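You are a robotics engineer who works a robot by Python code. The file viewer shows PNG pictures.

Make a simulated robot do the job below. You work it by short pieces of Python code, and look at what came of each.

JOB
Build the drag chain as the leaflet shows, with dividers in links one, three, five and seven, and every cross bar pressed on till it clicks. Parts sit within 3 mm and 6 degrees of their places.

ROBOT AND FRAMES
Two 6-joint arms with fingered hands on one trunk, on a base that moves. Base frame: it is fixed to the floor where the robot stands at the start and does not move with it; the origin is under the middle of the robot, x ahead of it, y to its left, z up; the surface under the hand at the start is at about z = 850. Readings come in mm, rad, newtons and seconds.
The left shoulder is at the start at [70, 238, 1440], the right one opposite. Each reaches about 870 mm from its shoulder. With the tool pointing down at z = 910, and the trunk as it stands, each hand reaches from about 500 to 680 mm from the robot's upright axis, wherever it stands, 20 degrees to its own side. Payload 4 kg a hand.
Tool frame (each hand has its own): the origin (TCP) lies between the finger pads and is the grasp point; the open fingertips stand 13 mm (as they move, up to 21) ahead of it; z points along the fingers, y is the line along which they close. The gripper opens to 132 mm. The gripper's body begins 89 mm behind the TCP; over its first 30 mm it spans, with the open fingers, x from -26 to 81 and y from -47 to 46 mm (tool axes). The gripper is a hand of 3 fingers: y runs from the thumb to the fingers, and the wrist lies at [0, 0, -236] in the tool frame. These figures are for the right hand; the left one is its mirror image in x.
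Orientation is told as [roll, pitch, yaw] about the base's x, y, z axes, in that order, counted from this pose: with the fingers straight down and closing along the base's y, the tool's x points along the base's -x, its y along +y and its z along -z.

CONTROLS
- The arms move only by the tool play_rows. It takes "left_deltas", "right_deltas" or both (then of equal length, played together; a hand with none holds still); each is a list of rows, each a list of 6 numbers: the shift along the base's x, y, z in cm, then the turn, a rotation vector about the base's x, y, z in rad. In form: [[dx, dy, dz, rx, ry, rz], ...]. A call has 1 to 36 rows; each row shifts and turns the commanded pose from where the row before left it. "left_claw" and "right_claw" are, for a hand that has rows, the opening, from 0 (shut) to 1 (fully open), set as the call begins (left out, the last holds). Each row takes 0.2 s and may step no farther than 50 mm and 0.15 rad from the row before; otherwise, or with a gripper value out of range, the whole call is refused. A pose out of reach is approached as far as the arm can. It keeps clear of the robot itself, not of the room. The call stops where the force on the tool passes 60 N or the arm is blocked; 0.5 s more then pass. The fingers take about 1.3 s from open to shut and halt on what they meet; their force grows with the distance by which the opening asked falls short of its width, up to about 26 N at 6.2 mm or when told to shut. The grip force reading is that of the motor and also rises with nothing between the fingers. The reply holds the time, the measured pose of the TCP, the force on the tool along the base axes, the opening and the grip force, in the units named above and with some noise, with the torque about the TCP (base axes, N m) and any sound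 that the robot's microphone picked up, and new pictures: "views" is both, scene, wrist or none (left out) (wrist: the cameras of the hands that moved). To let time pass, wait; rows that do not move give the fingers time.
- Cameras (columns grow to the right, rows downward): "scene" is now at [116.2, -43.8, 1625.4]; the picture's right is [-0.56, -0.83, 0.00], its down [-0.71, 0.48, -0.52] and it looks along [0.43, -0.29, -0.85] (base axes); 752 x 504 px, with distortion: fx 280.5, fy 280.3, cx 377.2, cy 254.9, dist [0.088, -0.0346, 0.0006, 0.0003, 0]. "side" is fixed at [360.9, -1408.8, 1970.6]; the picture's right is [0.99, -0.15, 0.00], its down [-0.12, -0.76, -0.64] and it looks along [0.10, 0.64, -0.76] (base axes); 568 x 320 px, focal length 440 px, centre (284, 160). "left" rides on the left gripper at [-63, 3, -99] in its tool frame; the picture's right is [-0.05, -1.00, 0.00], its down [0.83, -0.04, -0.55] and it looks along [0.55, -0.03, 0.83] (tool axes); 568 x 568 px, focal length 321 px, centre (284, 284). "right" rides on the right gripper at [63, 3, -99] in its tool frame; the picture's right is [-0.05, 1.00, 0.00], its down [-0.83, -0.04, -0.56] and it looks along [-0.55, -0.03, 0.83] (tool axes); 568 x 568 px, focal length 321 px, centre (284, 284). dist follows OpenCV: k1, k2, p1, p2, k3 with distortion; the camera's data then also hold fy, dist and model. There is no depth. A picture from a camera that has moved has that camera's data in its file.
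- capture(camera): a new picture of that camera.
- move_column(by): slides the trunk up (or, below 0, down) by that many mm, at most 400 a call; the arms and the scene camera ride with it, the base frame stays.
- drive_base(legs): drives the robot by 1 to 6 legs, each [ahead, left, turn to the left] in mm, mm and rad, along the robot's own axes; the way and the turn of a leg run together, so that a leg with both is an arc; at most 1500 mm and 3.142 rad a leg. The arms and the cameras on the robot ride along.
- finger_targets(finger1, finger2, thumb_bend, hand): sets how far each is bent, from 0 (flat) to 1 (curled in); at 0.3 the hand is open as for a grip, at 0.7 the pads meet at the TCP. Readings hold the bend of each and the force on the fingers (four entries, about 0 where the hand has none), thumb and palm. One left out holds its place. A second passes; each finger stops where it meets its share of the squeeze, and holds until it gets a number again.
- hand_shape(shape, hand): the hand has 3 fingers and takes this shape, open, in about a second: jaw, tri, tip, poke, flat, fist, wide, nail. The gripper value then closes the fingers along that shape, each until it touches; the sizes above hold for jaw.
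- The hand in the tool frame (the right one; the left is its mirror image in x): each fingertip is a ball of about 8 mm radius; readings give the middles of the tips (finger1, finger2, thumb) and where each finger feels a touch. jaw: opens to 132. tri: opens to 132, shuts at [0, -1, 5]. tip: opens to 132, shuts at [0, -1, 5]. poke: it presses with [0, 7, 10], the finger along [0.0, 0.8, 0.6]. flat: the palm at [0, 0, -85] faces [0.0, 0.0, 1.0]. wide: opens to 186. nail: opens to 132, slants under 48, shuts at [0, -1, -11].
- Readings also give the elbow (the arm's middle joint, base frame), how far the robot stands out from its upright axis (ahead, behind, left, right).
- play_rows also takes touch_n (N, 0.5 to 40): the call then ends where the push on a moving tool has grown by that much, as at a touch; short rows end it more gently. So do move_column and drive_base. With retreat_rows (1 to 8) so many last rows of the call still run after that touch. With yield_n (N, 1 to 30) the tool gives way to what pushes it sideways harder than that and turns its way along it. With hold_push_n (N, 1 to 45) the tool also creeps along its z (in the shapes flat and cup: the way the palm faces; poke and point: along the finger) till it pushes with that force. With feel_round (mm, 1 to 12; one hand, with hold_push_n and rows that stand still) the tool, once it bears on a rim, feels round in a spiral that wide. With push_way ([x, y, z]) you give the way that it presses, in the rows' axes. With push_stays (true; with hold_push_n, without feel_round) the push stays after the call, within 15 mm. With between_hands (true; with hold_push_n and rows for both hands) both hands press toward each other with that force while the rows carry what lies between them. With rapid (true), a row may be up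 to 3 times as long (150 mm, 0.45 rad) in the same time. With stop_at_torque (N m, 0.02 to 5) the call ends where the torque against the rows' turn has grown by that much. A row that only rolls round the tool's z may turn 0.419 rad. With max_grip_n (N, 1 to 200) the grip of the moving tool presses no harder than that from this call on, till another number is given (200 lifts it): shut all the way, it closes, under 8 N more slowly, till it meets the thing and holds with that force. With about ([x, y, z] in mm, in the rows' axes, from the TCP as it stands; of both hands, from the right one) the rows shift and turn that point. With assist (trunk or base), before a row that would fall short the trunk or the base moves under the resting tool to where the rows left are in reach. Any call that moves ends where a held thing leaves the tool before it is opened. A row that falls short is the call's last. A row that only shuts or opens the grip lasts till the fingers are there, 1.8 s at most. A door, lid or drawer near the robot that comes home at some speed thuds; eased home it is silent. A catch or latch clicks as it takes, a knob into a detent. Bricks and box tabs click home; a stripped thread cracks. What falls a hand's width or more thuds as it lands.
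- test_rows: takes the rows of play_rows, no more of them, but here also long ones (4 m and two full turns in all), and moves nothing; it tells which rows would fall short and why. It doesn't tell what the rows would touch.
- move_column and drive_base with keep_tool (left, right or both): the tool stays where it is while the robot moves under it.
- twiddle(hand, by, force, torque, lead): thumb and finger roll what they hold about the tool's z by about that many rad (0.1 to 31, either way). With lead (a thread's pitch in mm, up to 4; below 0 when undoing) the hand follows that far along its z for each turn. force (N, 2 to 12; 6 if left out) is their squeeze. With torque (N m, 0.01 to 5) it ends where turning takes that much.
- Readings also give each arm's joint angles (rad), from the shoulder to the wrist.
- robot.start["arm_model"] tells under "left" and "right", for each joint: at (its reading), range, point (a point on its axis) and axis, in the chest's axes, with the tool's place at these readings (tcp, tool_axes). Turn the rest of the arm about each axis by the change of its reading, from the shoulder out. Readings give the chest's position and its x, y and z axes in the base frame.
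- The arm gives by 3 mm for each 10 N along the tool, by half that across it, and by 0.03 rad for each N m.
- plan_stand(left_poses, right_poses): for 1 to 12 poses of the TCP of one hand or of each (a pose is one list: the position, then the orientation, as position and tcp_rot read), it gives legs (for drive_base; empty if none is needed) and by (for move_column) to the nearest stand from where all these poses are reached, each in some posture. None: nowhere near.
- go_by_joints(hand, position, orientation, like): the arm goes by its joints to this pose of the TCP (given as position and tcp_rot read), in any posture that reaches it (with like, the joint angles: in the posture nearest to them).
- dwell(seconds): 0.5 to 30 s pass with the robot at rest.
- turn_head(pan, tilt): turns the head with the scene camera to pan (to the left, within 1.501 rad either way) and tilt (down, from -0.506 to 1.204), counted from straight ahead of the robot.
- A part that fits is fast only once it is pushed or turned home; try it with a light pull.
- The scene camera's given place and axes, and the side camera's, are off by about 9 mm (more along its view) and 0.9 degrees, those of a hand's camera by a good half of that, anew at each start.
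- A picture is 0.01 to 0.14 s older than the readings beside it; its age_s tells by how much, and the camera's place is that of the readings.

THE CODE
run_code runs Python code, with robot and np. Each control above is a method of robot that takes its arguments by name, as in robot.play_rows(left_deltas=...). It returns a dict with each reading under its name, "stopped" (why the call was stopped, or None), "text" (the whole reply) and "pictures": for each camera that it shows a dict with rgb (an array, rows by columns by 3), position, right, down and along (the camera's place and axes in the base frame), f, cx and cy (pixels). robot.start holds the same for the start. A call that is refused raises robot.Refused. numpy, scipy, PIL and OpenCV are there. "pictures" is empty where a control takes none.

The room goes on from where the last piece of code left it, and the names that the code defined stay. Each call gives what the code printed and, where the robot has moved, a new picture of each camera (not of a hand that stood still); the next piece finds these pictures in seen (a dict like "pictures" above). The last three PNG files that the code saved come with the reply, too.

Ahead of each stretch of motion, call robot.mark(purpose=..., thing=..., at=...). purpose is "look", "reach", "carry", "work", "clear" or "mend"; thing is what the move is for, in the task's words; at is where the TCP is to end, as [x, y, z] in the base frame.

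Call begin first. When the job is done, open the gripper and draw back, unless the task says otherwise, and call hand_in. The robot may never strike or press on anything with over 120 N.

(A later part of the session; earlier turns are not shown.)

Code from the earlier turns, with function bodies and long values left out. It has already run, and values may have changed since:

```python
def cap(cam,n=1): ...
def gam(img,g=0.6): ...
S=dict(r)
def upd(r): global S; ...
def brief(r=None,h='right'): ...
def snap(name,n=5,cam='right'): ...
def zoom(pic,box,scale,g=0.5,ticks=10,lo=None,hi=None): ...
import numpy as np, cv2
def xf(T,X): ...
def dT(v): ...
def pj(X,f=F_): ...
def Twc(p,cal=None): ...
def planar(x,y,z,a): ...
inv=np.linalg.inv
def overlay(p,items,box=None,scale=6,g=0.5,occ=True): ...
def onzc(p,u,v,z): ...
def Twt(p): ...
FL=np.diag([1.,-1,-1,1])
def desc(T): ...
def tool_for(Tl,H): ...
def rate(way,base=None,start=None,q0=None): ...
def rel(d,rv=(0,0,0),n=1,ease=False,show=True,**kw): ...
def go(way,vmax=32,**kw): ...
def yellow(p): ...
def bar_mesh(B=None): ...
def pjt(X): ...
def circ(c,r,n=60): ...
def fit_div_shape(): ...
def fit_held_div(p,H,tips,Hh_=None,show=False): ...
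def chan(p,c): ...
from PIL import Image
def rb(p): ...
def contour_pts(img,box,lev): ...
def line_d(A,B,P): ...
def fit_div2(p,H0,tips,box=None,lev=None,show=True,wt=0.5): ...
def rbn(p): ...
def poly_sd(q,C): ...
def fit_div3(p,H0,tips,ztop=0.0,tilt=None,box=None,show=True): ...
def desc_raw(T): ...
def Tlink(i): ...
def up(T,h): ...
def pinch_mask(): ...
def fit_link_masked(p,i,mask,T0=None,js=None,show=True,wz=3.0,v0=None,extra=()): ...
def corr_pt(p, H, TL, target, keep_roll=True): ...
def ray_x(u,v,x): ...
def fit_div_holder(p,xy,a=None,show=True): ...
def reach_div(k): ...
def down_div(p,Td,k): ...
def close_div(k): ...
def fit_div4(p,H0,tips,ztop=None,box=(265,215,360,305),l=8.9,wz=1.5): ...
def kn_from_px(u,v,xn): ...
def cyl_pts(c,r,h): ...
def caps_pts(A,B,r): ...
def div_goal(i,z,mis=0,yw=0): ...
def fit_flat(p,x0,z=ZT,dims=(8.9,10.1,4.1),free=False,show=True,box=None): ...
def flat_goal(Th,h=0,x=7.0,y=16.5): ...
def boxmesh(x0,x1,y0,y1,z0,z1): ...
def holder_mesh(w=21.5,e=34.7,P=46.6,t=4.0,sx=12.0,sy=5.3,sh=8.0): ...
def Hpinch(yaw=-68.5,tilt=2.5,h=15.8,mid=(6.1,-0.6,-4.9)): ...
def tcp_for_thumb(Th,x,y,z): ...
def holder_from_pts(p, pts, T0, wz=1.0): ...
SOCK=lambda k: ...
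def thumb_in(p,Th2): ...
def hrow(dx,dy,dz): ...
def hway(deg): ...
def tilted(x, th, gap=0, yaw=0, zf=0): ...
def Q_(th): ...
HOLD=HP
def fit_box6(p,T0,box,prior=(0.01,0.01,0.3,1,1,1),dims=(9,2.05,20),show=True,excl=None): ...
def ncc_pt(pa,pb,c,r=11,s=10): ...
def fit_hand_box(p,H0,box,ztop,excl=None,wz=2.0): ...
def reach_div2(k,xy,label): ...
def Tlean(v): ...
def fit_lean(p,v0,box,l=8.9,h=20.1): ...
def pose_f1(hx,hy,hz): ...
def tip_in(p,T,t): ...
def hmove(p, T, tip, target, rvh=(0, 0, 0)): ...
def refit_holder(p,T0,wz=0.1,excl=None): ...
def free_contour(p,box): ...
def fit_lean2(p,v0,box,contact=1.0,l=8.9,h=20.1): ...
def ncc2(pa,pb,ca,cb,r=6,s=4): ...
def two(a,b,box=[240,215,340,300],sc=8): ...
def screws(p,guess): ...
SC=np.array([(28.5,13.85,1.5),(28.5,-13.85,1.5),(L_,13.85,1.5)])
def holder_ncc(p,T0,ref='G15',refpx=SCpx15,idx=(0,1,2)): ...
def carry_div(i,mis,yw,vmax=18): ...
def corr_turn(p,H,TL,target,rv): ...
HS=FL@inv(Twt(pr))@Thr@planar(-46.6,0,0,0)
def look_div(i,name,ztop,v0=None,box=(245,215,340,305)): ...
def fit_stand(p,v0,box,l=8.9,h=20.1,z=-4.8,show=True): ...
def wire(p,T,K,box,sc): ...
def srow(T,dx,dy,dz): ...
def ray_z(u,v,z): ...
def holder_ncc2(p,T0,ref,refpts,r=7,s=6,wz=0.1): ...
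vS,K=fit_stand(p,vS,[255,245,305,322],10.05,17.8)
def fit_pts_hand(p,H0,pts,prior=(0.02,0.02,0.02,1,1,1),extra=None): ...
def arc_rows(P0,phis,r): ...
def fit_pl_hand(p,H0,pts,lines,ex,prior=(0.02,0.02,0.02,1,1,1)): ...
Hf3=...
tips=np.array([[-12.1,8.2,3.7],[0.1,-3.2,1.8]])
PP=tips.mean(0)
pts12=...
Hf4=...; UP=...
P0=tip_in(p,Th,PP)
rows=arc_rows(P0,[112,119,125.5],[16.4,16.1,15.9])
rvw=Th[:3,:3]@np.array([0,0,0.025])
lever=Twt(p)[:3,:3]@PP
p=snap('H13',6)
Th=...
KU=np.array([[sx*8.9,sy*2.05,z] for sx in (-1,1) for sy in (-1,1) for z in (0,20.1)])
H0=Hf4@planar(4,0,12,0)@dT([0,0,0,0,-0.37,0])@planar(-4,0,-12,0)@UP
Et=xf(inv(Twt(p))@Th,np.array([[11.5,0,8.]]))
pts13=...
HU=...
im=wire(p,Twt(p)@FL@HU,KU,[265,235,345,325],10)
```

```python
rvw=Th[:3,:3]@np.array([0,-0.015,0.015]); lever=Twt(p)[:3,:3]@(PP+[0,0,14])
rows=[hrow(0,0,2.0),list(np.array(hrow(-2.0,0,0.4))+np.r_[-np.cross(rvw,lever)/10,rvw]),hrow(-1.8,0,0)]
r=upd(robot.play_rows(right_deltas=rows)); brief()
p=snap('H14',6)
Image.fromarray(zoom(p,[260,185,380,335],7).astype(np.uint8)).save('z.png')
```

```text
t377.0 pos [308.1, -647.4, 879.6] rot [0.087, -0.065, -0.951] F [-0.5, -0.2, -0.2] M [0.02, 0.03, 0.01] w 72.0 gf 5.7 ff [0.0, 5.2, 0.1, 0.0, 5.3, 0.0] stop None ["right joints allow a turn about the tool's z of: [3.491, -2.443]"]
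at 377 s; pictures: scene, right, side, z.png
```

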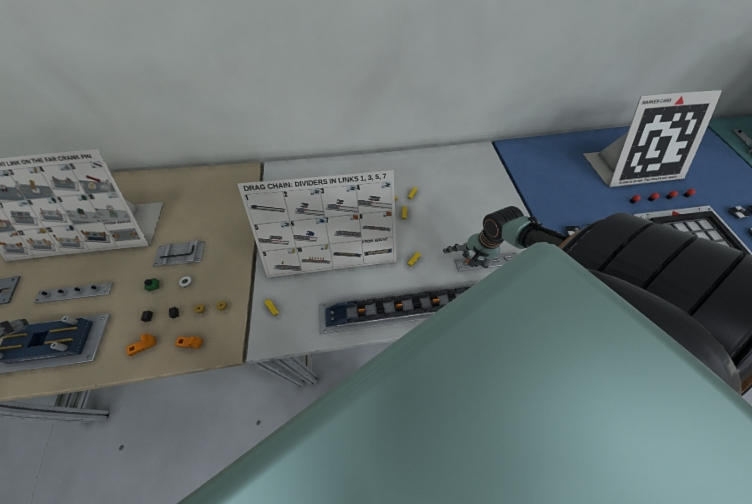

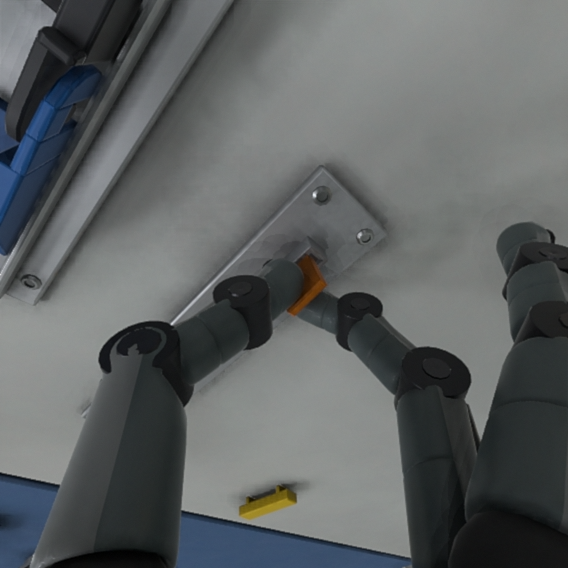

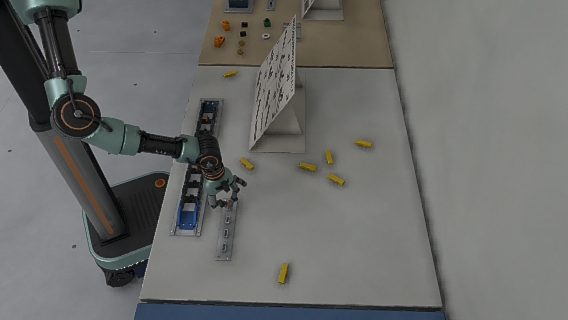

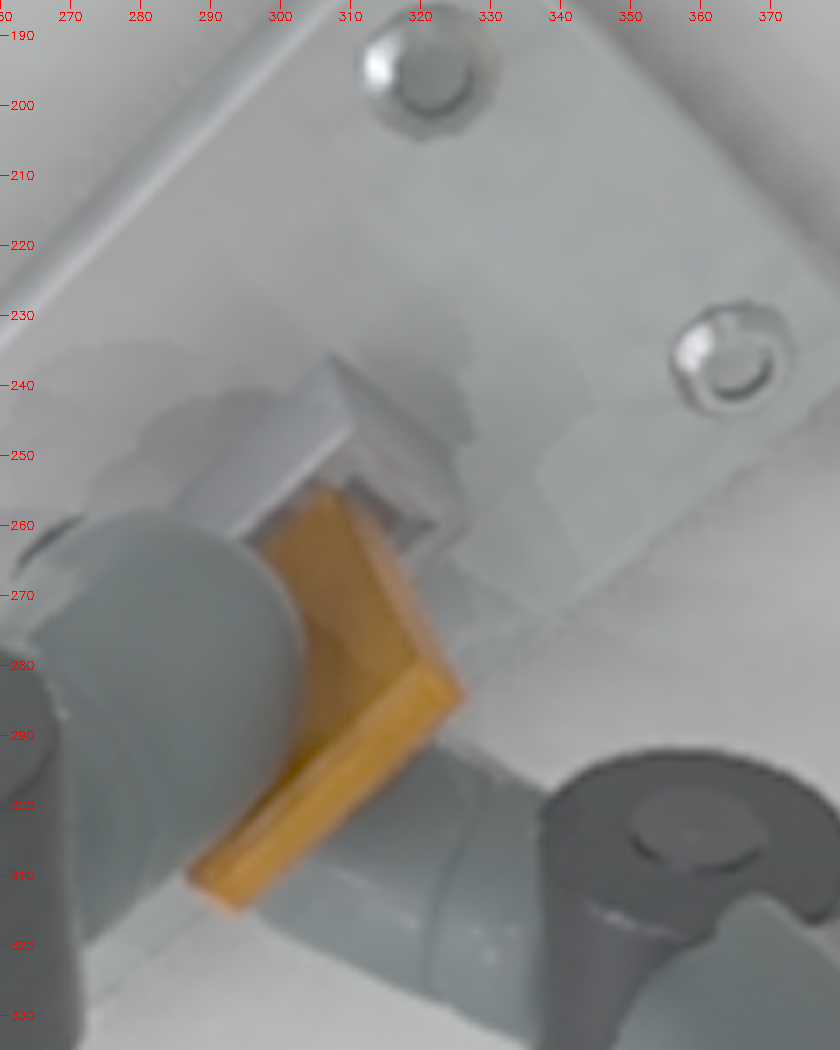

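```python
Th=holder_from_pts(p,[((321.8,195.8),(28.5,13.85,1.5)),((365,236.7),(28.5,-13.85,1.5)),((310,245.6),(12,5.3,8)),((307,235.5),(12,5.3,0))],Th,wz=0.7)
pts14=[((294,316.2),(-8.9,-2.05,20.1)),((286,310.2),(-8.9,2.05,20.1)),((327.2,284),(8.9,-2.05,20.1)),((319.5,278.4),(8.9,2.05,20.1)),((307.3,253),(8.9,2.05,0))]
def ex(Tt):
    L=xf(inv(Tt),tips); return [(L[:,1].mean()-1.6)*0.5,(L[:,2].mean()-14.0)*1.0]
HU=fit_pl_hand(p,HU,pts14,[((297.5,263.5),(-8.9,2.05,0),(8.9,2.05,0))],ex)
print(desc(HU),xf(inv(FL@HU),tips).round(1)); D_=inv(Th)@Twt(p)@FL@HU
print(tip_in(p,Th,PP),'in holder',desc(D_)); print(xf(D_,KU)[::2].round(1))
im=wire(p,Twt(p)@FL@HU,KU,[265,235,345,325],10)
Image.fromarray(np.hstack([im,overlay(p,[(HOLD,Th)],box=[265,235,345,325],scale=10,occ=False)]).astype(np.uint8)).save('z.png')
```

```text
holder [-0.52  0.02  0.33  0.  ] [ 0.5  0.6  0.1  0.3 -0.5 -0.8 -0.2 -0.2  0.2  0.2]
[ 0.1 -1.1  0.6 -0.  -0.4  0.3 -0.1  0.2 -0.1  0.5  0.1 -0.2 -0.6]
[ -4.97  -3.1  -16.45   6.29   7.34 -45.59] [[-3.  -7.2 13.3]
 [-2.8  9.6 13.4]]
[-1.8  2.  22.4] in holder [-0.44  0.87  8.78  0.14  6.45 -0.08]
[[-9.3 -1.2  9.8]
 [-9.3  2.9  9.8]
 [ 8.4 -1.2  7.8]
 [ 8.4  2.9  7.8]]
at 377 s; pictures: z.png
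```

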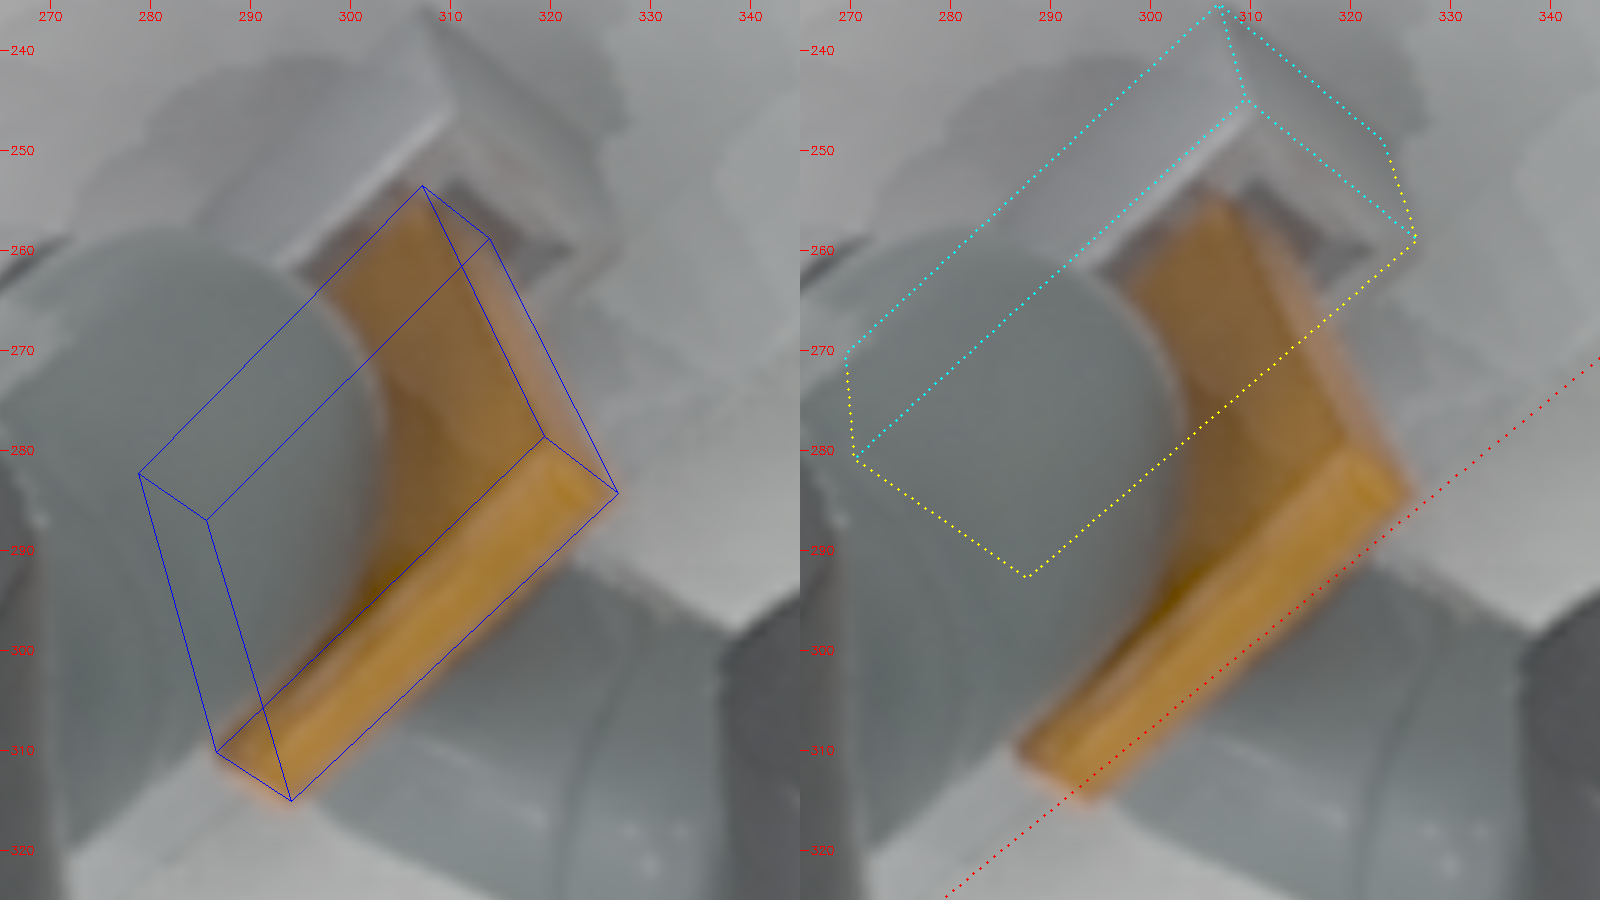

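```python
rvw=Th[:3,:3]@np.array([0,np.deg2rad(-6),0]); d=corr_turn(p,HU,Th,[0.1,0.2,9.0],rvw); print(d)
rows=[list(np.r_[d/20,rvw/2]),list(np.r_[d/20,rvw/2]),hrow(0,0,-1.8),hrow(0,0,-2),hrow(0,0,-2),hrow(0,0,-1.2)]
r=upd(robot.play_rows(right_deltas=rows,touch_n=2.2)); brief(); print(S.get('right_touch'))
p=snap('H15',6); print(desc(inv(Th)@Twt(p)@FL@HU))
Image.fromarray(zoom(p,[260,185,380,335],7).astype(np.uint8)).save('z.png')
```

```text
[ 0.45 -1.22  0.23]
t378.8 pos [309.9, -646.4, 877.4] rot [0.164, 0.005, -0.952] F [0.8, 0.9, 0.0] M [0.0, 0.0, -0.01] w 80.7 gf 0.9 ff [0.1, 2.0, 0.0, 0.0, 0.4, 0.0] stop stopped in row 6 (right hand): the force on the tool changed by as much as was asked; the commanded pose now lies on the row's line, as far along as the tool got ["right joints allow a turn about the tool's z of: [3.665, -2.269]", "stopped in row 6 (right hand): the force on the tool changed by as much as was asked; the commanded pose now lies on the row's line, as far along as the tool got"]
[None, [-7.8, 1.7, 11.2], [-6.6, -7.6, 2.5]]
[ 1.34 -0.43  5.61 -0.02  0.52 -0.04]
at 379 s; pictures: scene, right, side, z.png
```

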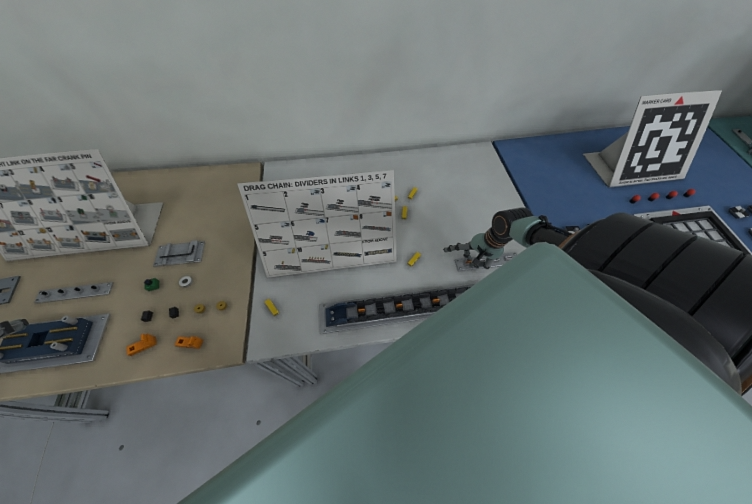

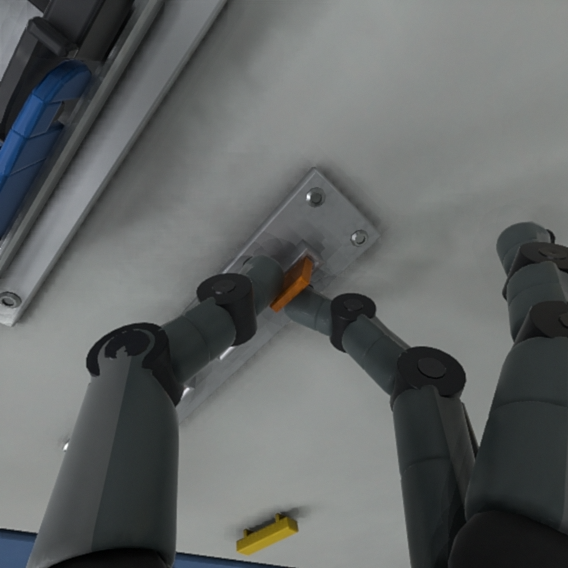

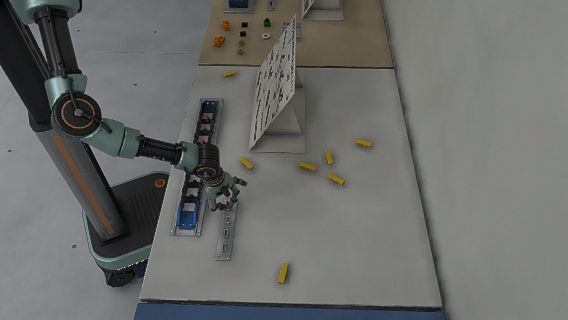

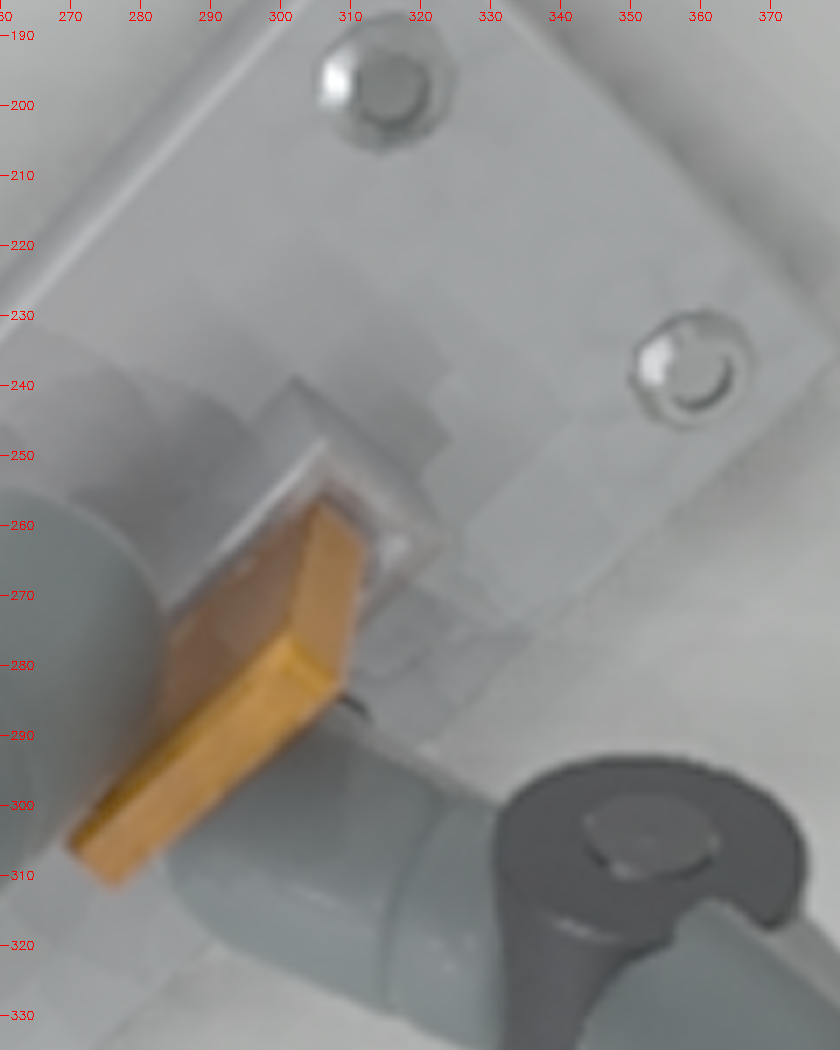

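```python
print(S['right_fingertips'],S['right_bend'])
r=upd(robot.finger_targets(thumb_bend=0.643,finger2=0.69,hand='right')); brief(); print(S['right_fingertips'],S.get('right_touch'))
p=snap('H16',5); imA=zoom(p,[240,225,360,335],7)
r=upd(robot.play_rows(right_deltas=[[0,0,0.5,0,0,0],[0,0,1.0,0,0,0],[0,0,0.7,0,0,0]],max_grip_n=200)); brief(); print(S['right_fingertips'])
p=snap('H17',5)
Image.fromarray(np.hstack([imA,zoom(p,[240,205,360,315],7)]).astype(np.uint8)).save('z.png')
```

```text
[[11.4, 82.9, 2.3], [-12.2, 4.1, 2.0], [0.5, -11.9, 5.2]] [0.22, 0.72, 0.69]
t380.1 pos [307.7, -647.3, 878.1] rot [0.164, 0.005, -0.952] F [0.3, -0.3, 0.7] M [-0.02, -0.02, 0.03] w 88.5 gf 0.0 ff [0.0, 0.0, 0.1, 0.0, 0.0, 0.1] stop None []
[[11.4, 82.9, 2.3], [-12.2, 9.5, 4.5], [0.8, -20.2, 5.0]] None
t381.1 pos [309.2, -648.3, 898.1] rot [0.16, 0.005, -0.952] F [0.6, -0.9, 0.7] M [-0.01, 0.03, -0.02] w 87.6 gf 0.1 ff [0.0, 0.0, 0.0, 0.1, 0.0, 0.1] stop None ["right joints allow a turn about the tool's z of: [3.491, -2.269]"]
[[11.4, 82.9, 2.3], [-12.7, 10.8, 6.0], [-0.4, -18.5, 5.0]]
at 381 s; pictures: scene, right, side, z.png
```

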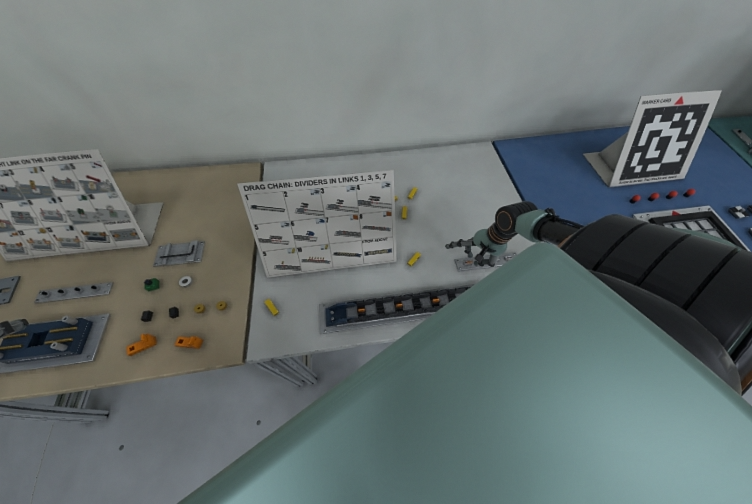

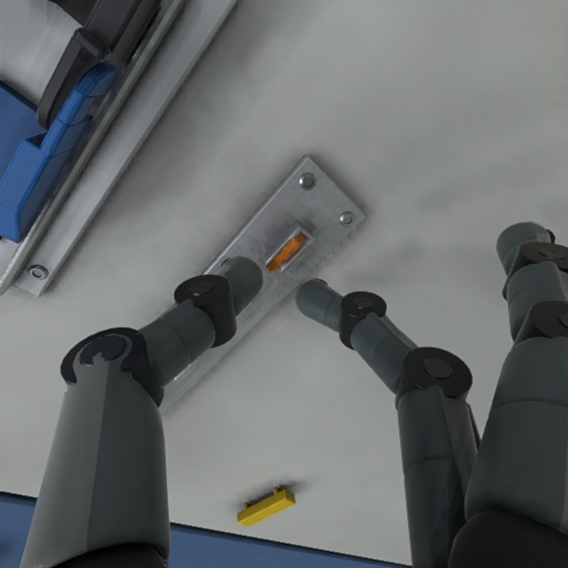

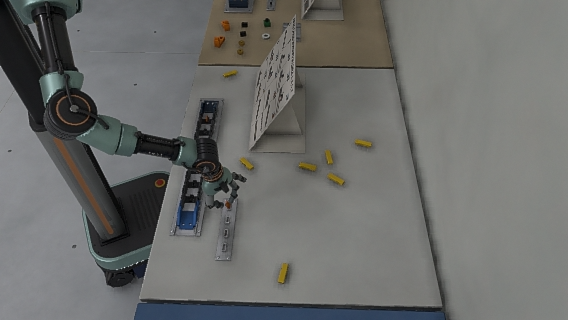

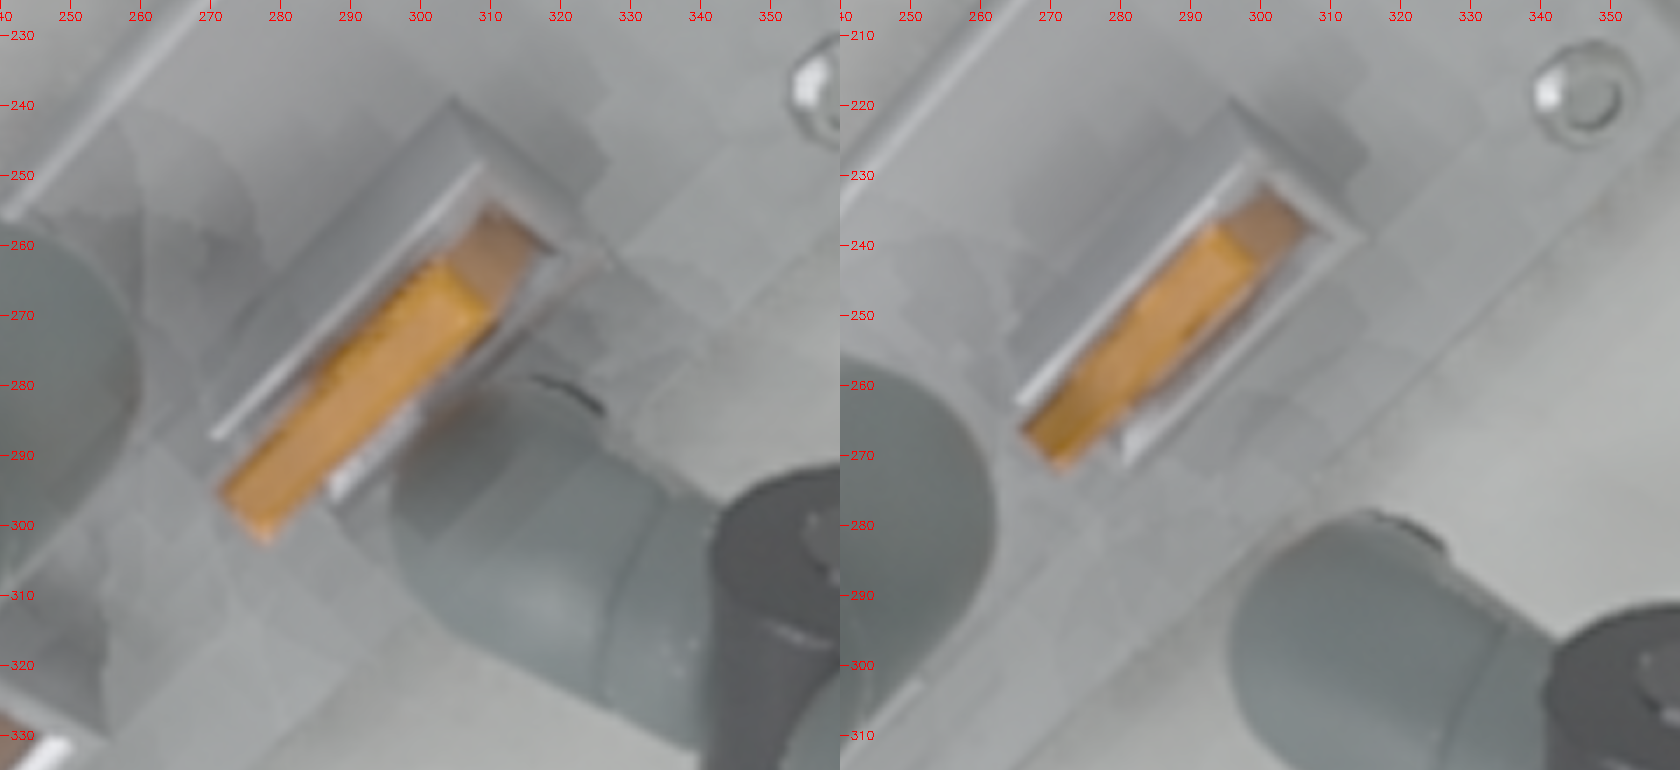

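```python
import inspect
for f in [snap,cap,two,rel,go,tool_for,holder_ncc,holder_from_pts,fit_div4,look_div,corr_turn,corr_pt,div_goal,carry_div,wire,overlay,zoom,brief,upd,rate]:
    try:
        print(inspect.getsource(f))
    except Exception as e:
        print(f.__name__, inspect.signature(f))
p=snap('N0',2)
print(type(p), p.keys() if hasattr(p,'keys') else None)
```

```text
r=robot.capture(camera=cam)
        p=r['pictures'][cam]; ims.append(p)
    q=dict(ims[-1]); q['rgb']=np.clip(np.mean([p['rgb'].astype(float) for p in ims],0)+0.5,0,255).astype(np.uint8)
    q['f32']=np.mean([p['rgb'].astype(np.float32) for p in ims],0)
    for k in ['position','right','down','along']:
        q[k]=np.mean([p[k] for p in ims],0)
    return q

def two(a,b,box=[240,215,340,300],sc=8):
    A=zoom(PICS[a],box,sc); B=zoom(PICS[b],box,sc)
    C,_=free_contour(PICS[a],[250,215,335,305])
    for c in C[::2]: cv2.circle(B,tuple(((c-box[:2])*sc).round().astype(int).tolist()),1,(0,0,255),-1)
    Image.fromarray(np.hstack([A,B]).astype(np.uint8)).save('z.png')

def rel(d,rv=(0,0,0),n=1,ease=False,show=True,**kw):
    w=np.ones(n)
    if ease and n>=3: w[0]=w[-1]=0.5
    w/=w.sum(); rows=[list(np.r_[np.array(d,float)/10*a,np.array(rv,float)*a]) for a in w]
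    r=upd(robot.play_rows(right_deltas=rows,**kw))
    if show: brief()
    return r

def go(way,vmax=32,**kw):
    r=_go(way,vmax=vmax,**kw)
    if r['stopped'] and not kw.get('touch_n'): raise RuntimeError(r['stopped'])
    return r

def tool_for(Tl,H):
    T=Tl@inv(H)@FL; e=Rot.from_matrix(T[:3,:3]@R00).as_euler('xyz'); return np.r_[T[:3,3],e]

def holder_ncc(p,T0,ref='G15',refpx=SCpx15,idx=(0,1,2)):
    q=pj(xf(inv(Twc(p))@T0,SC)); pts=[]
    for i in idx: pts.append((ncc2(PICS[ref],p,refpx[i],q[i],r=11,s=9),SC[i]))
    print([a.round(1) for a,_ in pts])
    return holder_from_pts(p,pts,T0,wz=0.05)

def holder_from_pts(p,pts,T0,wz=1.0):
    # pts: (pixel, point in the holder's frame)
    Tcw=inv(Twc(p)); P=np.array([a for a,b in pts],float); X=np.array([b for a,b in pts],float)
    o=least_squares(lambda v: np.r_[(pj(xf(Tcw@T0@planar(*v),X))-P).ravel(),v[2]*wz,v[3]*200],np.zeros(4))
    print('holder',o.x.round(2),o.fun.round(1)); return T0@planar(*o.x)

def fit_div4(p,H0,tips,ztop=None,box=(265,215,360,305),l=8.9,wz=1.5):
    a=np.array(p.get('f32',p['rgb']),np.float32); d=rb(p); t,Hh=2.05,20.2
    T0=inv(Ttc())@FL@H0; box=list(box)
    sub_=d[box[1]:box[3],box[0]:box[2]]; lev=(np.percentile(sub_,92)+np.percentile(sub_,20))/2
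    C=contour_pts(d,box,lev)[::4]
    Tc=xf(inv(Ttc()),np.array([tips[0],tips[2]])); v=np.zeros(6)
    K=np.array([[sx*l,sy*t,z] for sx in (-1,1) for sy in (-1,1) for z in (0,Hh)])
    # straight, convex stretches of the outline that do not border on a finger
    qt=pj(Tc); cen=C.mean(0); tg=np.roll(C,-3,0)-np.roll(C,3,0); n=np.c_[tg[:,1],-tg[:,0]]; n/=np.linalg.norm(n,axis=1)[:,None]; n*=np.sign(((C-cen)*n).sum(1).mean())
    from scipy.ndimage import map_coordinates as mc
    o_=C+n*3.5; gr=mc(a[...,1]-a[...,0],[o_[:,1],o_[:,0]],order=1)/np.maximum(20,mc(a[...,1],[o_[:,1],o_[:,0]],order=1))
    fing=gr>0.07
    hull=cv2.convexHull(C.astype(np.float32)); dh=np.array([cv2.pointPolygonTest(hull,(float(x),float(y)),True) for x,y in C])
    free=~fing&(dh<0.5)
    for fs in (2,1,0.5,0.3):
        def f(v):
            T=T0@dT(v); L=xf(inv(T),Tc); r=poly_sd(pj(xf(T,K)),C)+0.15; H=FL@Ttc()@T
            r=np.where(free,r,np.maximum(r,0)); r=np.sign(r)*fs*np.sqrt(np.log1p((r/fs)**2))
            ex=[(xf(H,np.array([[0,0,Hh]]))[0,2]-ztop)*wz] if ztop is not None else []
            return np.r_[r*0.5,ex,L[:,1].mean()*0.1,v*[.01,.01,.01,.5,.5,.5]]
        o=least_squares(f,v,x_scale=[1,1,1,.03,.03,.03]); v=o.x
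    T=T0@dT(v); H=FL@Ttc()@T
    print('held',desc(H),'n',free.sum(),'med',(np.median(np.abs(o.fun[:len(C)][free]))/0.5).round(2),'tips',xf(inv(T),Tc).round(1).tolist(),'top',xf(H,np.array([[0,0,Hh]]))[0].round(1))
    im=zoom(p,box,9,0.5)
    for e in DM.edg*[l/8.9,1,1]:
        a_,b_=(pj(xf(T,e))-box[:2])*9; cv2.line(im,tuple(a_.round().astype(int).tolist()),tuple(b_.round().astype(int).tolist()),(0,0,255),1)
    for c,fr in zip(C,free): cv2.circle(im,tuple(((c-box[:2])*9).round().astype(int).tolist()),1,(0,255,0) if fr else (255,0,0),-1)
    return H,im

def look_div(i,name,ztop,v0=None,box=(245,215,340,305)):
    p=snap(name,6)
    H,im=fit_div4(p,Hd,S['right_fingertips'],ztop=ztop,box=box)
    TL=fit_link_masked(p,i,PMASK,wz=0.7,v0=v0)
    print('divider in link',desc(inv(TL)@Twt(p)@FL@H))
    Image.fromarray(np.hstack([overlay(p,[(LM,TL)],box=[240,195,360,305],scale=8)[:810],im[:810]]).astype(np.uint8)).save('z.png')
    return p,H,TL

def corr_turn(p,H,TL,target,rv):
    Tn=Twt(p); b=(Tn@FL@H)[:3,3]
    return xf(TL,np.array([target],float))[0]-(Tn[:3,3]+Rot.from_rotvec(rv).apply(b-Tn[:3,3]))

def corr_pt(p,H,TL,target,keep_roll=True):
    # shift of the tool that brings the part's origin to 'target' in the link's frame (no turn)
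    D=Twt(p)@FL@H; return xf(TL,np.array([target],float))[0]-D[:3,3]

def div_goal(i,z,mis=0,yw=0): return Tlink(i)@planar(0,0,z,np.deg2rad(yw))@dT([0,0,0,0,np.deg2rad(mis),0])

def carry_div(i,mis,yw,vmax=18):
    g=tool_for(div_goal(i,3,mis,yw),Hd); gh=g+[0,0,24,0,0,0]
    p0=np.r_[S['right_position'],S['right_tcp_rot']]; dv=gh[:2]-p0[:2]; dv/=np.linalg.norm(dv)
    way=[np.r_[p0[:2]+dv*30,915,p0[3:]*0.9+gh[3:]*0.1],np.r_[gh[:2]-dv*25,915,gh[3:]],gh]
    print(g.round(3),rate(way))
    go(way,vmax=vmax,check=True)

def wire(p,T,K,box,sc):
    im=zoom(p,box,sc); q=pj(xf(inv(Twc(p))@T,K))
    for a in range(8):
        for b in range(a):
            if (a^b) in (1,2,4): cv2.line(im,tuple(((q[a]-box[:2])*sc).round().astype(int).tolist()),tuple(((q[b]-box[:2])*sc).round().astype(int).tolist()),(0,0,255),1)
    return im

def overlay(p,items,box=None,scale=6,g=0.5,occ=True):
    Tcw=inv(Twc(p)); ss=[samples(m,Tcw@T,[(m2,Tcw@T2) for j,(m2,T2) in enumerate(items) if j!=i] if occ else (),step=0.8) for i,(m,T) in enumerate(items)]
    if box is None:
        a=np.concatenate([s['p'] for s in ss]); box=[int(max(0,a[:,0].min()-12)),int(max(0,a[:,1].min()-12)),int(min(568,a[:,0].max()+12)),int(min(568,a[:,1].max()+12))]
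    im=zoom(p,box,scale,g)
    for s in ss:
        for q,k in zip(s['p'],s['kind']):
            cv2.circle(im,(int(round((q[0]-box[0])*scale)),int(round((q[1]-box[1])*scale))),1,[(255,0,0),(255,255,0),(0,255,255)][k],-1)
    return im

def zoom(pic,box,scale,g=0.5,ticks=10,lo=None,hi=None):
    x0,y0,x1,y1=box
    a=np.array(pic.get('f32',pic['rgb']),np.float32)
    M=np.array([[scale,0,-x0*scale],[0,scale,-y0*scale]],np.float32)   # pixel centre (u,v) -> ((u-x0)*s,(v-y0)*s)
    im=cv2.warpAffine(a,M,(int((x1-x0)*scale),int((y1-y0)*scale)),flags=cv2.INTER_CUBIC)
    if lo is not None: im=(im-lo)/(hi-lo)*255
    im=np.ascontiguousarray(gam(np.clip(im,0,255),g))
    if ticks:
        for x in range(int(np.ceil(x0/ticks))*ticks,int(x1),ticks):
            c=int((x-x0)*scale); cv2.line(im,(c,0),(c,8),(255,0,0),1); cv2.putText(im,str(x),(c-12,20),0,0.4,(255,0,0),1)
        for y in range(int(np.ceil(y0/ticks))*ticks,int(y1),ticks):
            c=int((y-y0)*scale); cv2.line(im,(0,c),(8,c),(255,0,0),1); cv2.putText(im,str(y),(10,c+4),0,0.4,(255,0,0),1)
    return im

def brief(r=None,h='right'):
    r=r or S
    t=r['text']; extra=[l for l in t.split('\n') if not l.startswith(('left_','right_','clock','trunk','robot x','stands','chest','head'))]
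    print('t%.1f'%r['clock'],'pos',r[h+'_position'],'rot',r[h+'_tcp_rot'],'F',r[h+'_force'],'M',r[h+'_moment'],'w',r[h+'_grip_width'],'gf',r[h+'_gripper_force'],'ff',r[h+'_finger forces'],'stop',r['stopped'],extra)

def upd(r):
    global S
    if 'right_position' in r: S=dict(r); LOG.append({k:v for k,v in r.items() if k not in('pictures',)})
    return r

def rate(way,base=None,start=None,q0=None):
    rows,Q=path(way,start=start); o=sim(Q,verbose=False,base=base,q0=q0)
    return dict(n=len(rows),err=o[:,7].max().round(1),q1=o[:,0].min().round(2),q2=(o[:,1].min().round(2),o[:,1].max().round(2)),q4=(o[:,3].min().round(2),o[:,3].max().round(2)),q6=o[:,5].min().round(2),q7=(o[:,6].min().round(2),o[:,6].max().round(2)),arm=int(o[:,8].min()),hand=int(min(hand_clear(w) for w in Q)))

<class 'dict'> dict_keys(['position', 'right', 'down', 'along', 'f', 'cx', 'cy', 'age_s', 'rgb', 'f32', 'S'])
at 381 s; pictures: none, as the robot has not moved
```

```python
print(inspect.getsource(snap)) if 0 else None
p=snap('N0',4)
KD=np.array([[sx*8.9,sy*2.05,z] for sx in (-1,1) for sy in (-1,1) for z in (0,20.2)])
print(desc(Th)); print(HS.round(3)); print(tool_for(Th,HS))
im=wire(p,Th,KD,[200,180,400,380],5)
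Image.fromarray(np.hstack([im,cv2.resize(gam(p['f32'],0.6).astype(np.uint8),(1000,1000))]).astype(np.uint8)).save('z.png')
print(S['right_position'],S['right_tcp_rot'],S['right_fingertips'])
```

```text
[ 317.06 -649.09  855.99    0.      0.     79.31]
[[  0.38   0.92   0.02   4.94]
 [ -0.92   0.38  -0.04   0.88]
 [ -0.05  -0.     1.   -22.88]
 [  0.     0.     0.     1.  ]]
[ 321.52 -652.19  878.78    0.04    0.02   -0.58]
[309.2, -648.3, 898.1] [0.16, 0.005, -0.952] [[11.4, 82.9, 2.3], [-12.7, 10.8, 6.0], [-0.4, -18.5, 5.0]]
at 381 s; pictures: z.png
```

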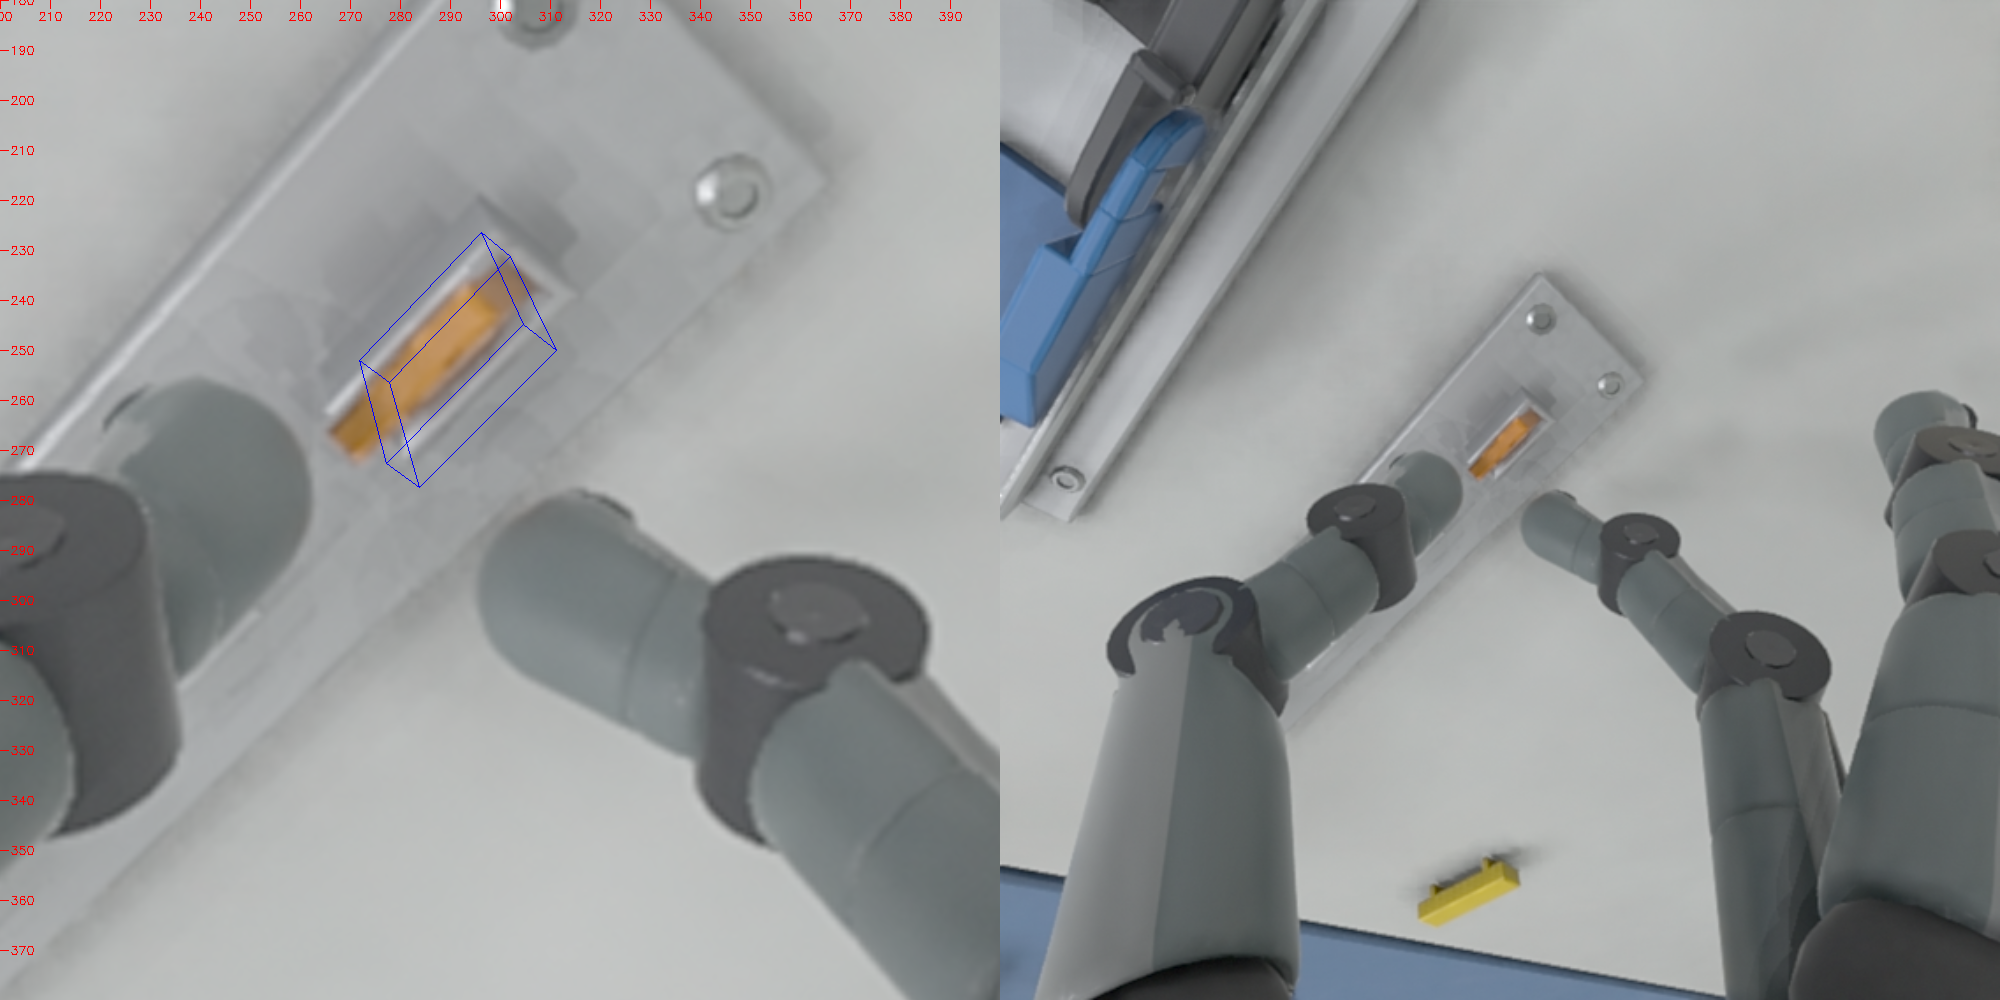

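```python
KS=np.array([[sx*12,sy*5.3,z] for sx in (-1,1) for sy in (-1,1) for z in (0,8)])
print(SC)
Tn=holder_from_pts(p,[((346,218.5),(28.5,-13.85,1.5)),((307.5,181.5),(28.5,13.85,1.5))],Th,wz=0.3) if 0 else None
print(pj(xf(inv(Twc(p))@Th,np.array([[28.5,13.85,1.5],[28.5,-13.85,1.5],[-28.5,13.85,1.5],[-28.5,-13.85,1.5]]))))
A=zoom(p,[250,205,330,285],12,0.7); B=zoom(p,[250,205,330,285],12,1.0,lo=120,hi=220)
Image.fromarray(np.hstack([A,B]).astype(np.uint8)).save('z.png')
ps=snap('N0s',3,'scene') if 0 else None
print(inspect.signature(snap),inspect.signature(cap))
```

```text
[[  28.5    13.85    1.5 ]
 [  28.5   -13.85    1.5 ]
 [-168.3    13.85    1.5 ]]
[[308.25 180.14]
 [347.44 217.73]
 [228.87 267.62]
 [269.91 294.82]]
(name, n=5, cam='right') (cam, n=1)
at 381 s; pictures: z.png
```

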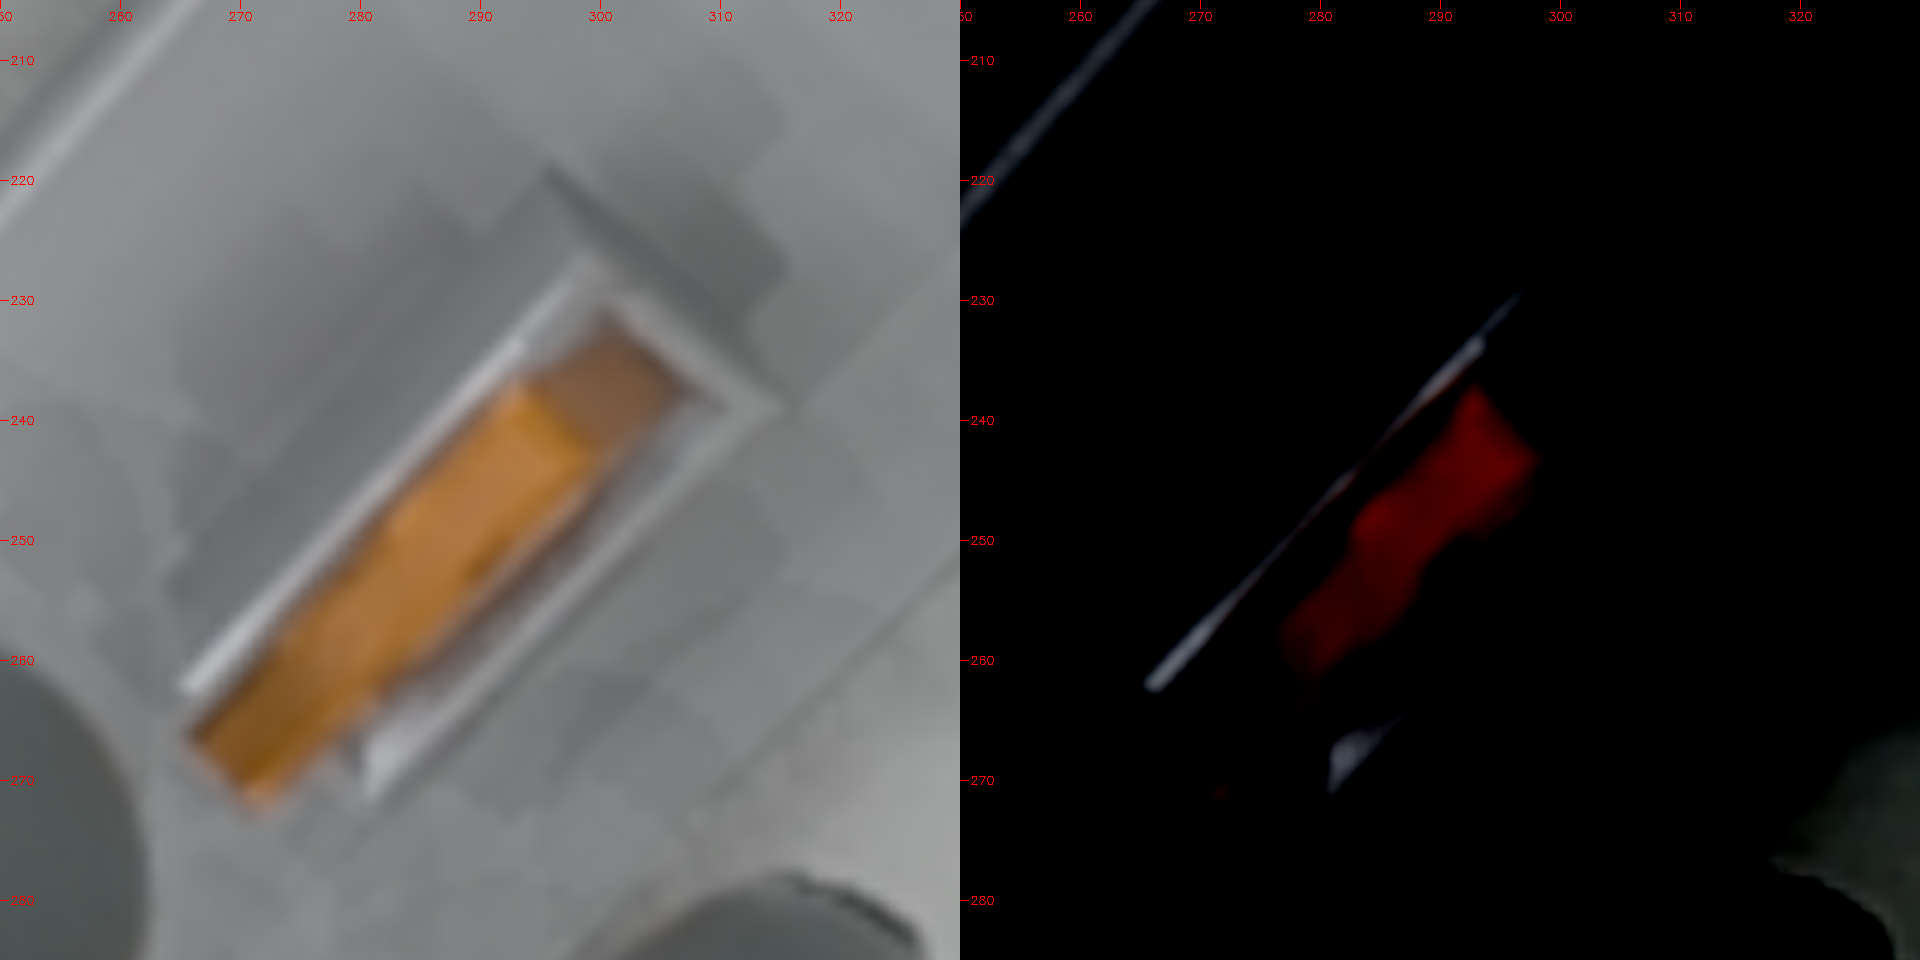

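```python
Th0=holder_from_pts(p,[((346,218.6),(28.5,-13.85,1.5)),((307.3,181.7),(28.5,13.85,1.5)),((299.3,226),(12,5.3,8)),((315.5,239),(12,-5.3,8)),((265,262.3),(-12,5.3,8)),((280.7,271.8),(-12,-5.3,8))],Th,wz=0.3)
Tcw=inv(Twc(p))
print('cam in holder',xf(inv(Th0),np.array([Twc(p)[:3,3]])))
top=np.array([[265.8,266.3],[271.8,272.7],[293,236.8],[299.5,242.7]])
for z in (14,16,18,20.2,22,24):
    P=[]
    for q in top:
        w=onzc(p,q,Th0[2,3]+z) if 0 else None
        d=Twc(p)[:3,:3]@np.r_[(q-284)/p['f'],1]; o=Twc(p)[:3,3]; t=(Th0[2,3]+z-o[2])/d[2]; P.append(o+t*d)
    P=xf(inv(Th0),np.array(P)); print(z,P[:,:2].round(1).tolist(),np.linalg.norm(P[0]-P[2]).round(1),np.linalg.norm(P[0]-P[1]).round(1),np.linalg.norm(P[2]-P[3]).round(1))
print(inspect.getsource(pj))
Image.fromarray(np.hstack([wire(p,Th0,KS,[250,205,330,285],12),wire(p,Th0,KD,[250,205,330,285],12)]).astype(np.uint8)).save('z.png')
```

```text
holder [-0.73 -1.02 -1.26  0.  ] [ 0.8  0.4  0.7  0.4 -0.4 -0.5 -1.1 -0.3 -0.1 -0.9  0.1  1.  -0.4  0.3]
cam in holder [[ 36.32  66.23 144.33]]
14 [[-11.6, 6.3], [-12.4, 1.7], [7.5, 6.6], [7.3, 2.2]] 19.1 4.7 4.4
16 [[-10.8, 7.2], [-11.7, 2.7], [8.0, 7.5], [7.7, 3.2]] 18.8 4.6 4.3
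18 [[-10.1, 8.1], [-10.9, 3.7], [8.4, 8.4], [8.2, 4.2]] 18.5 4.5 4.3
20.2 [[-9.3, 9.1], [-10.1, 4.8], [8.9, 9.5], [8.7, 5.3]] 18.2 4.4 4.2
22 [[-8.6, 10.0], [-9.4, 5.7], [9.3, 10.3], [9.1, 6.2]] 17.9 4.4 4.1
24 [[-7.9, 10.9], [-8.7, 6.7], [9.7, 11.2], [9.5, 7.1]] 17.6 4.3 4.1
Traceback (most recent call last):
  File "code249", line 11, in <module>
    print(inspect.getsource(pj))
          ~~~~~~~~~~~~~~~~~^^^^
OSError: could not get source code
at 381 s; pictures: none, as the robot has not moved
```

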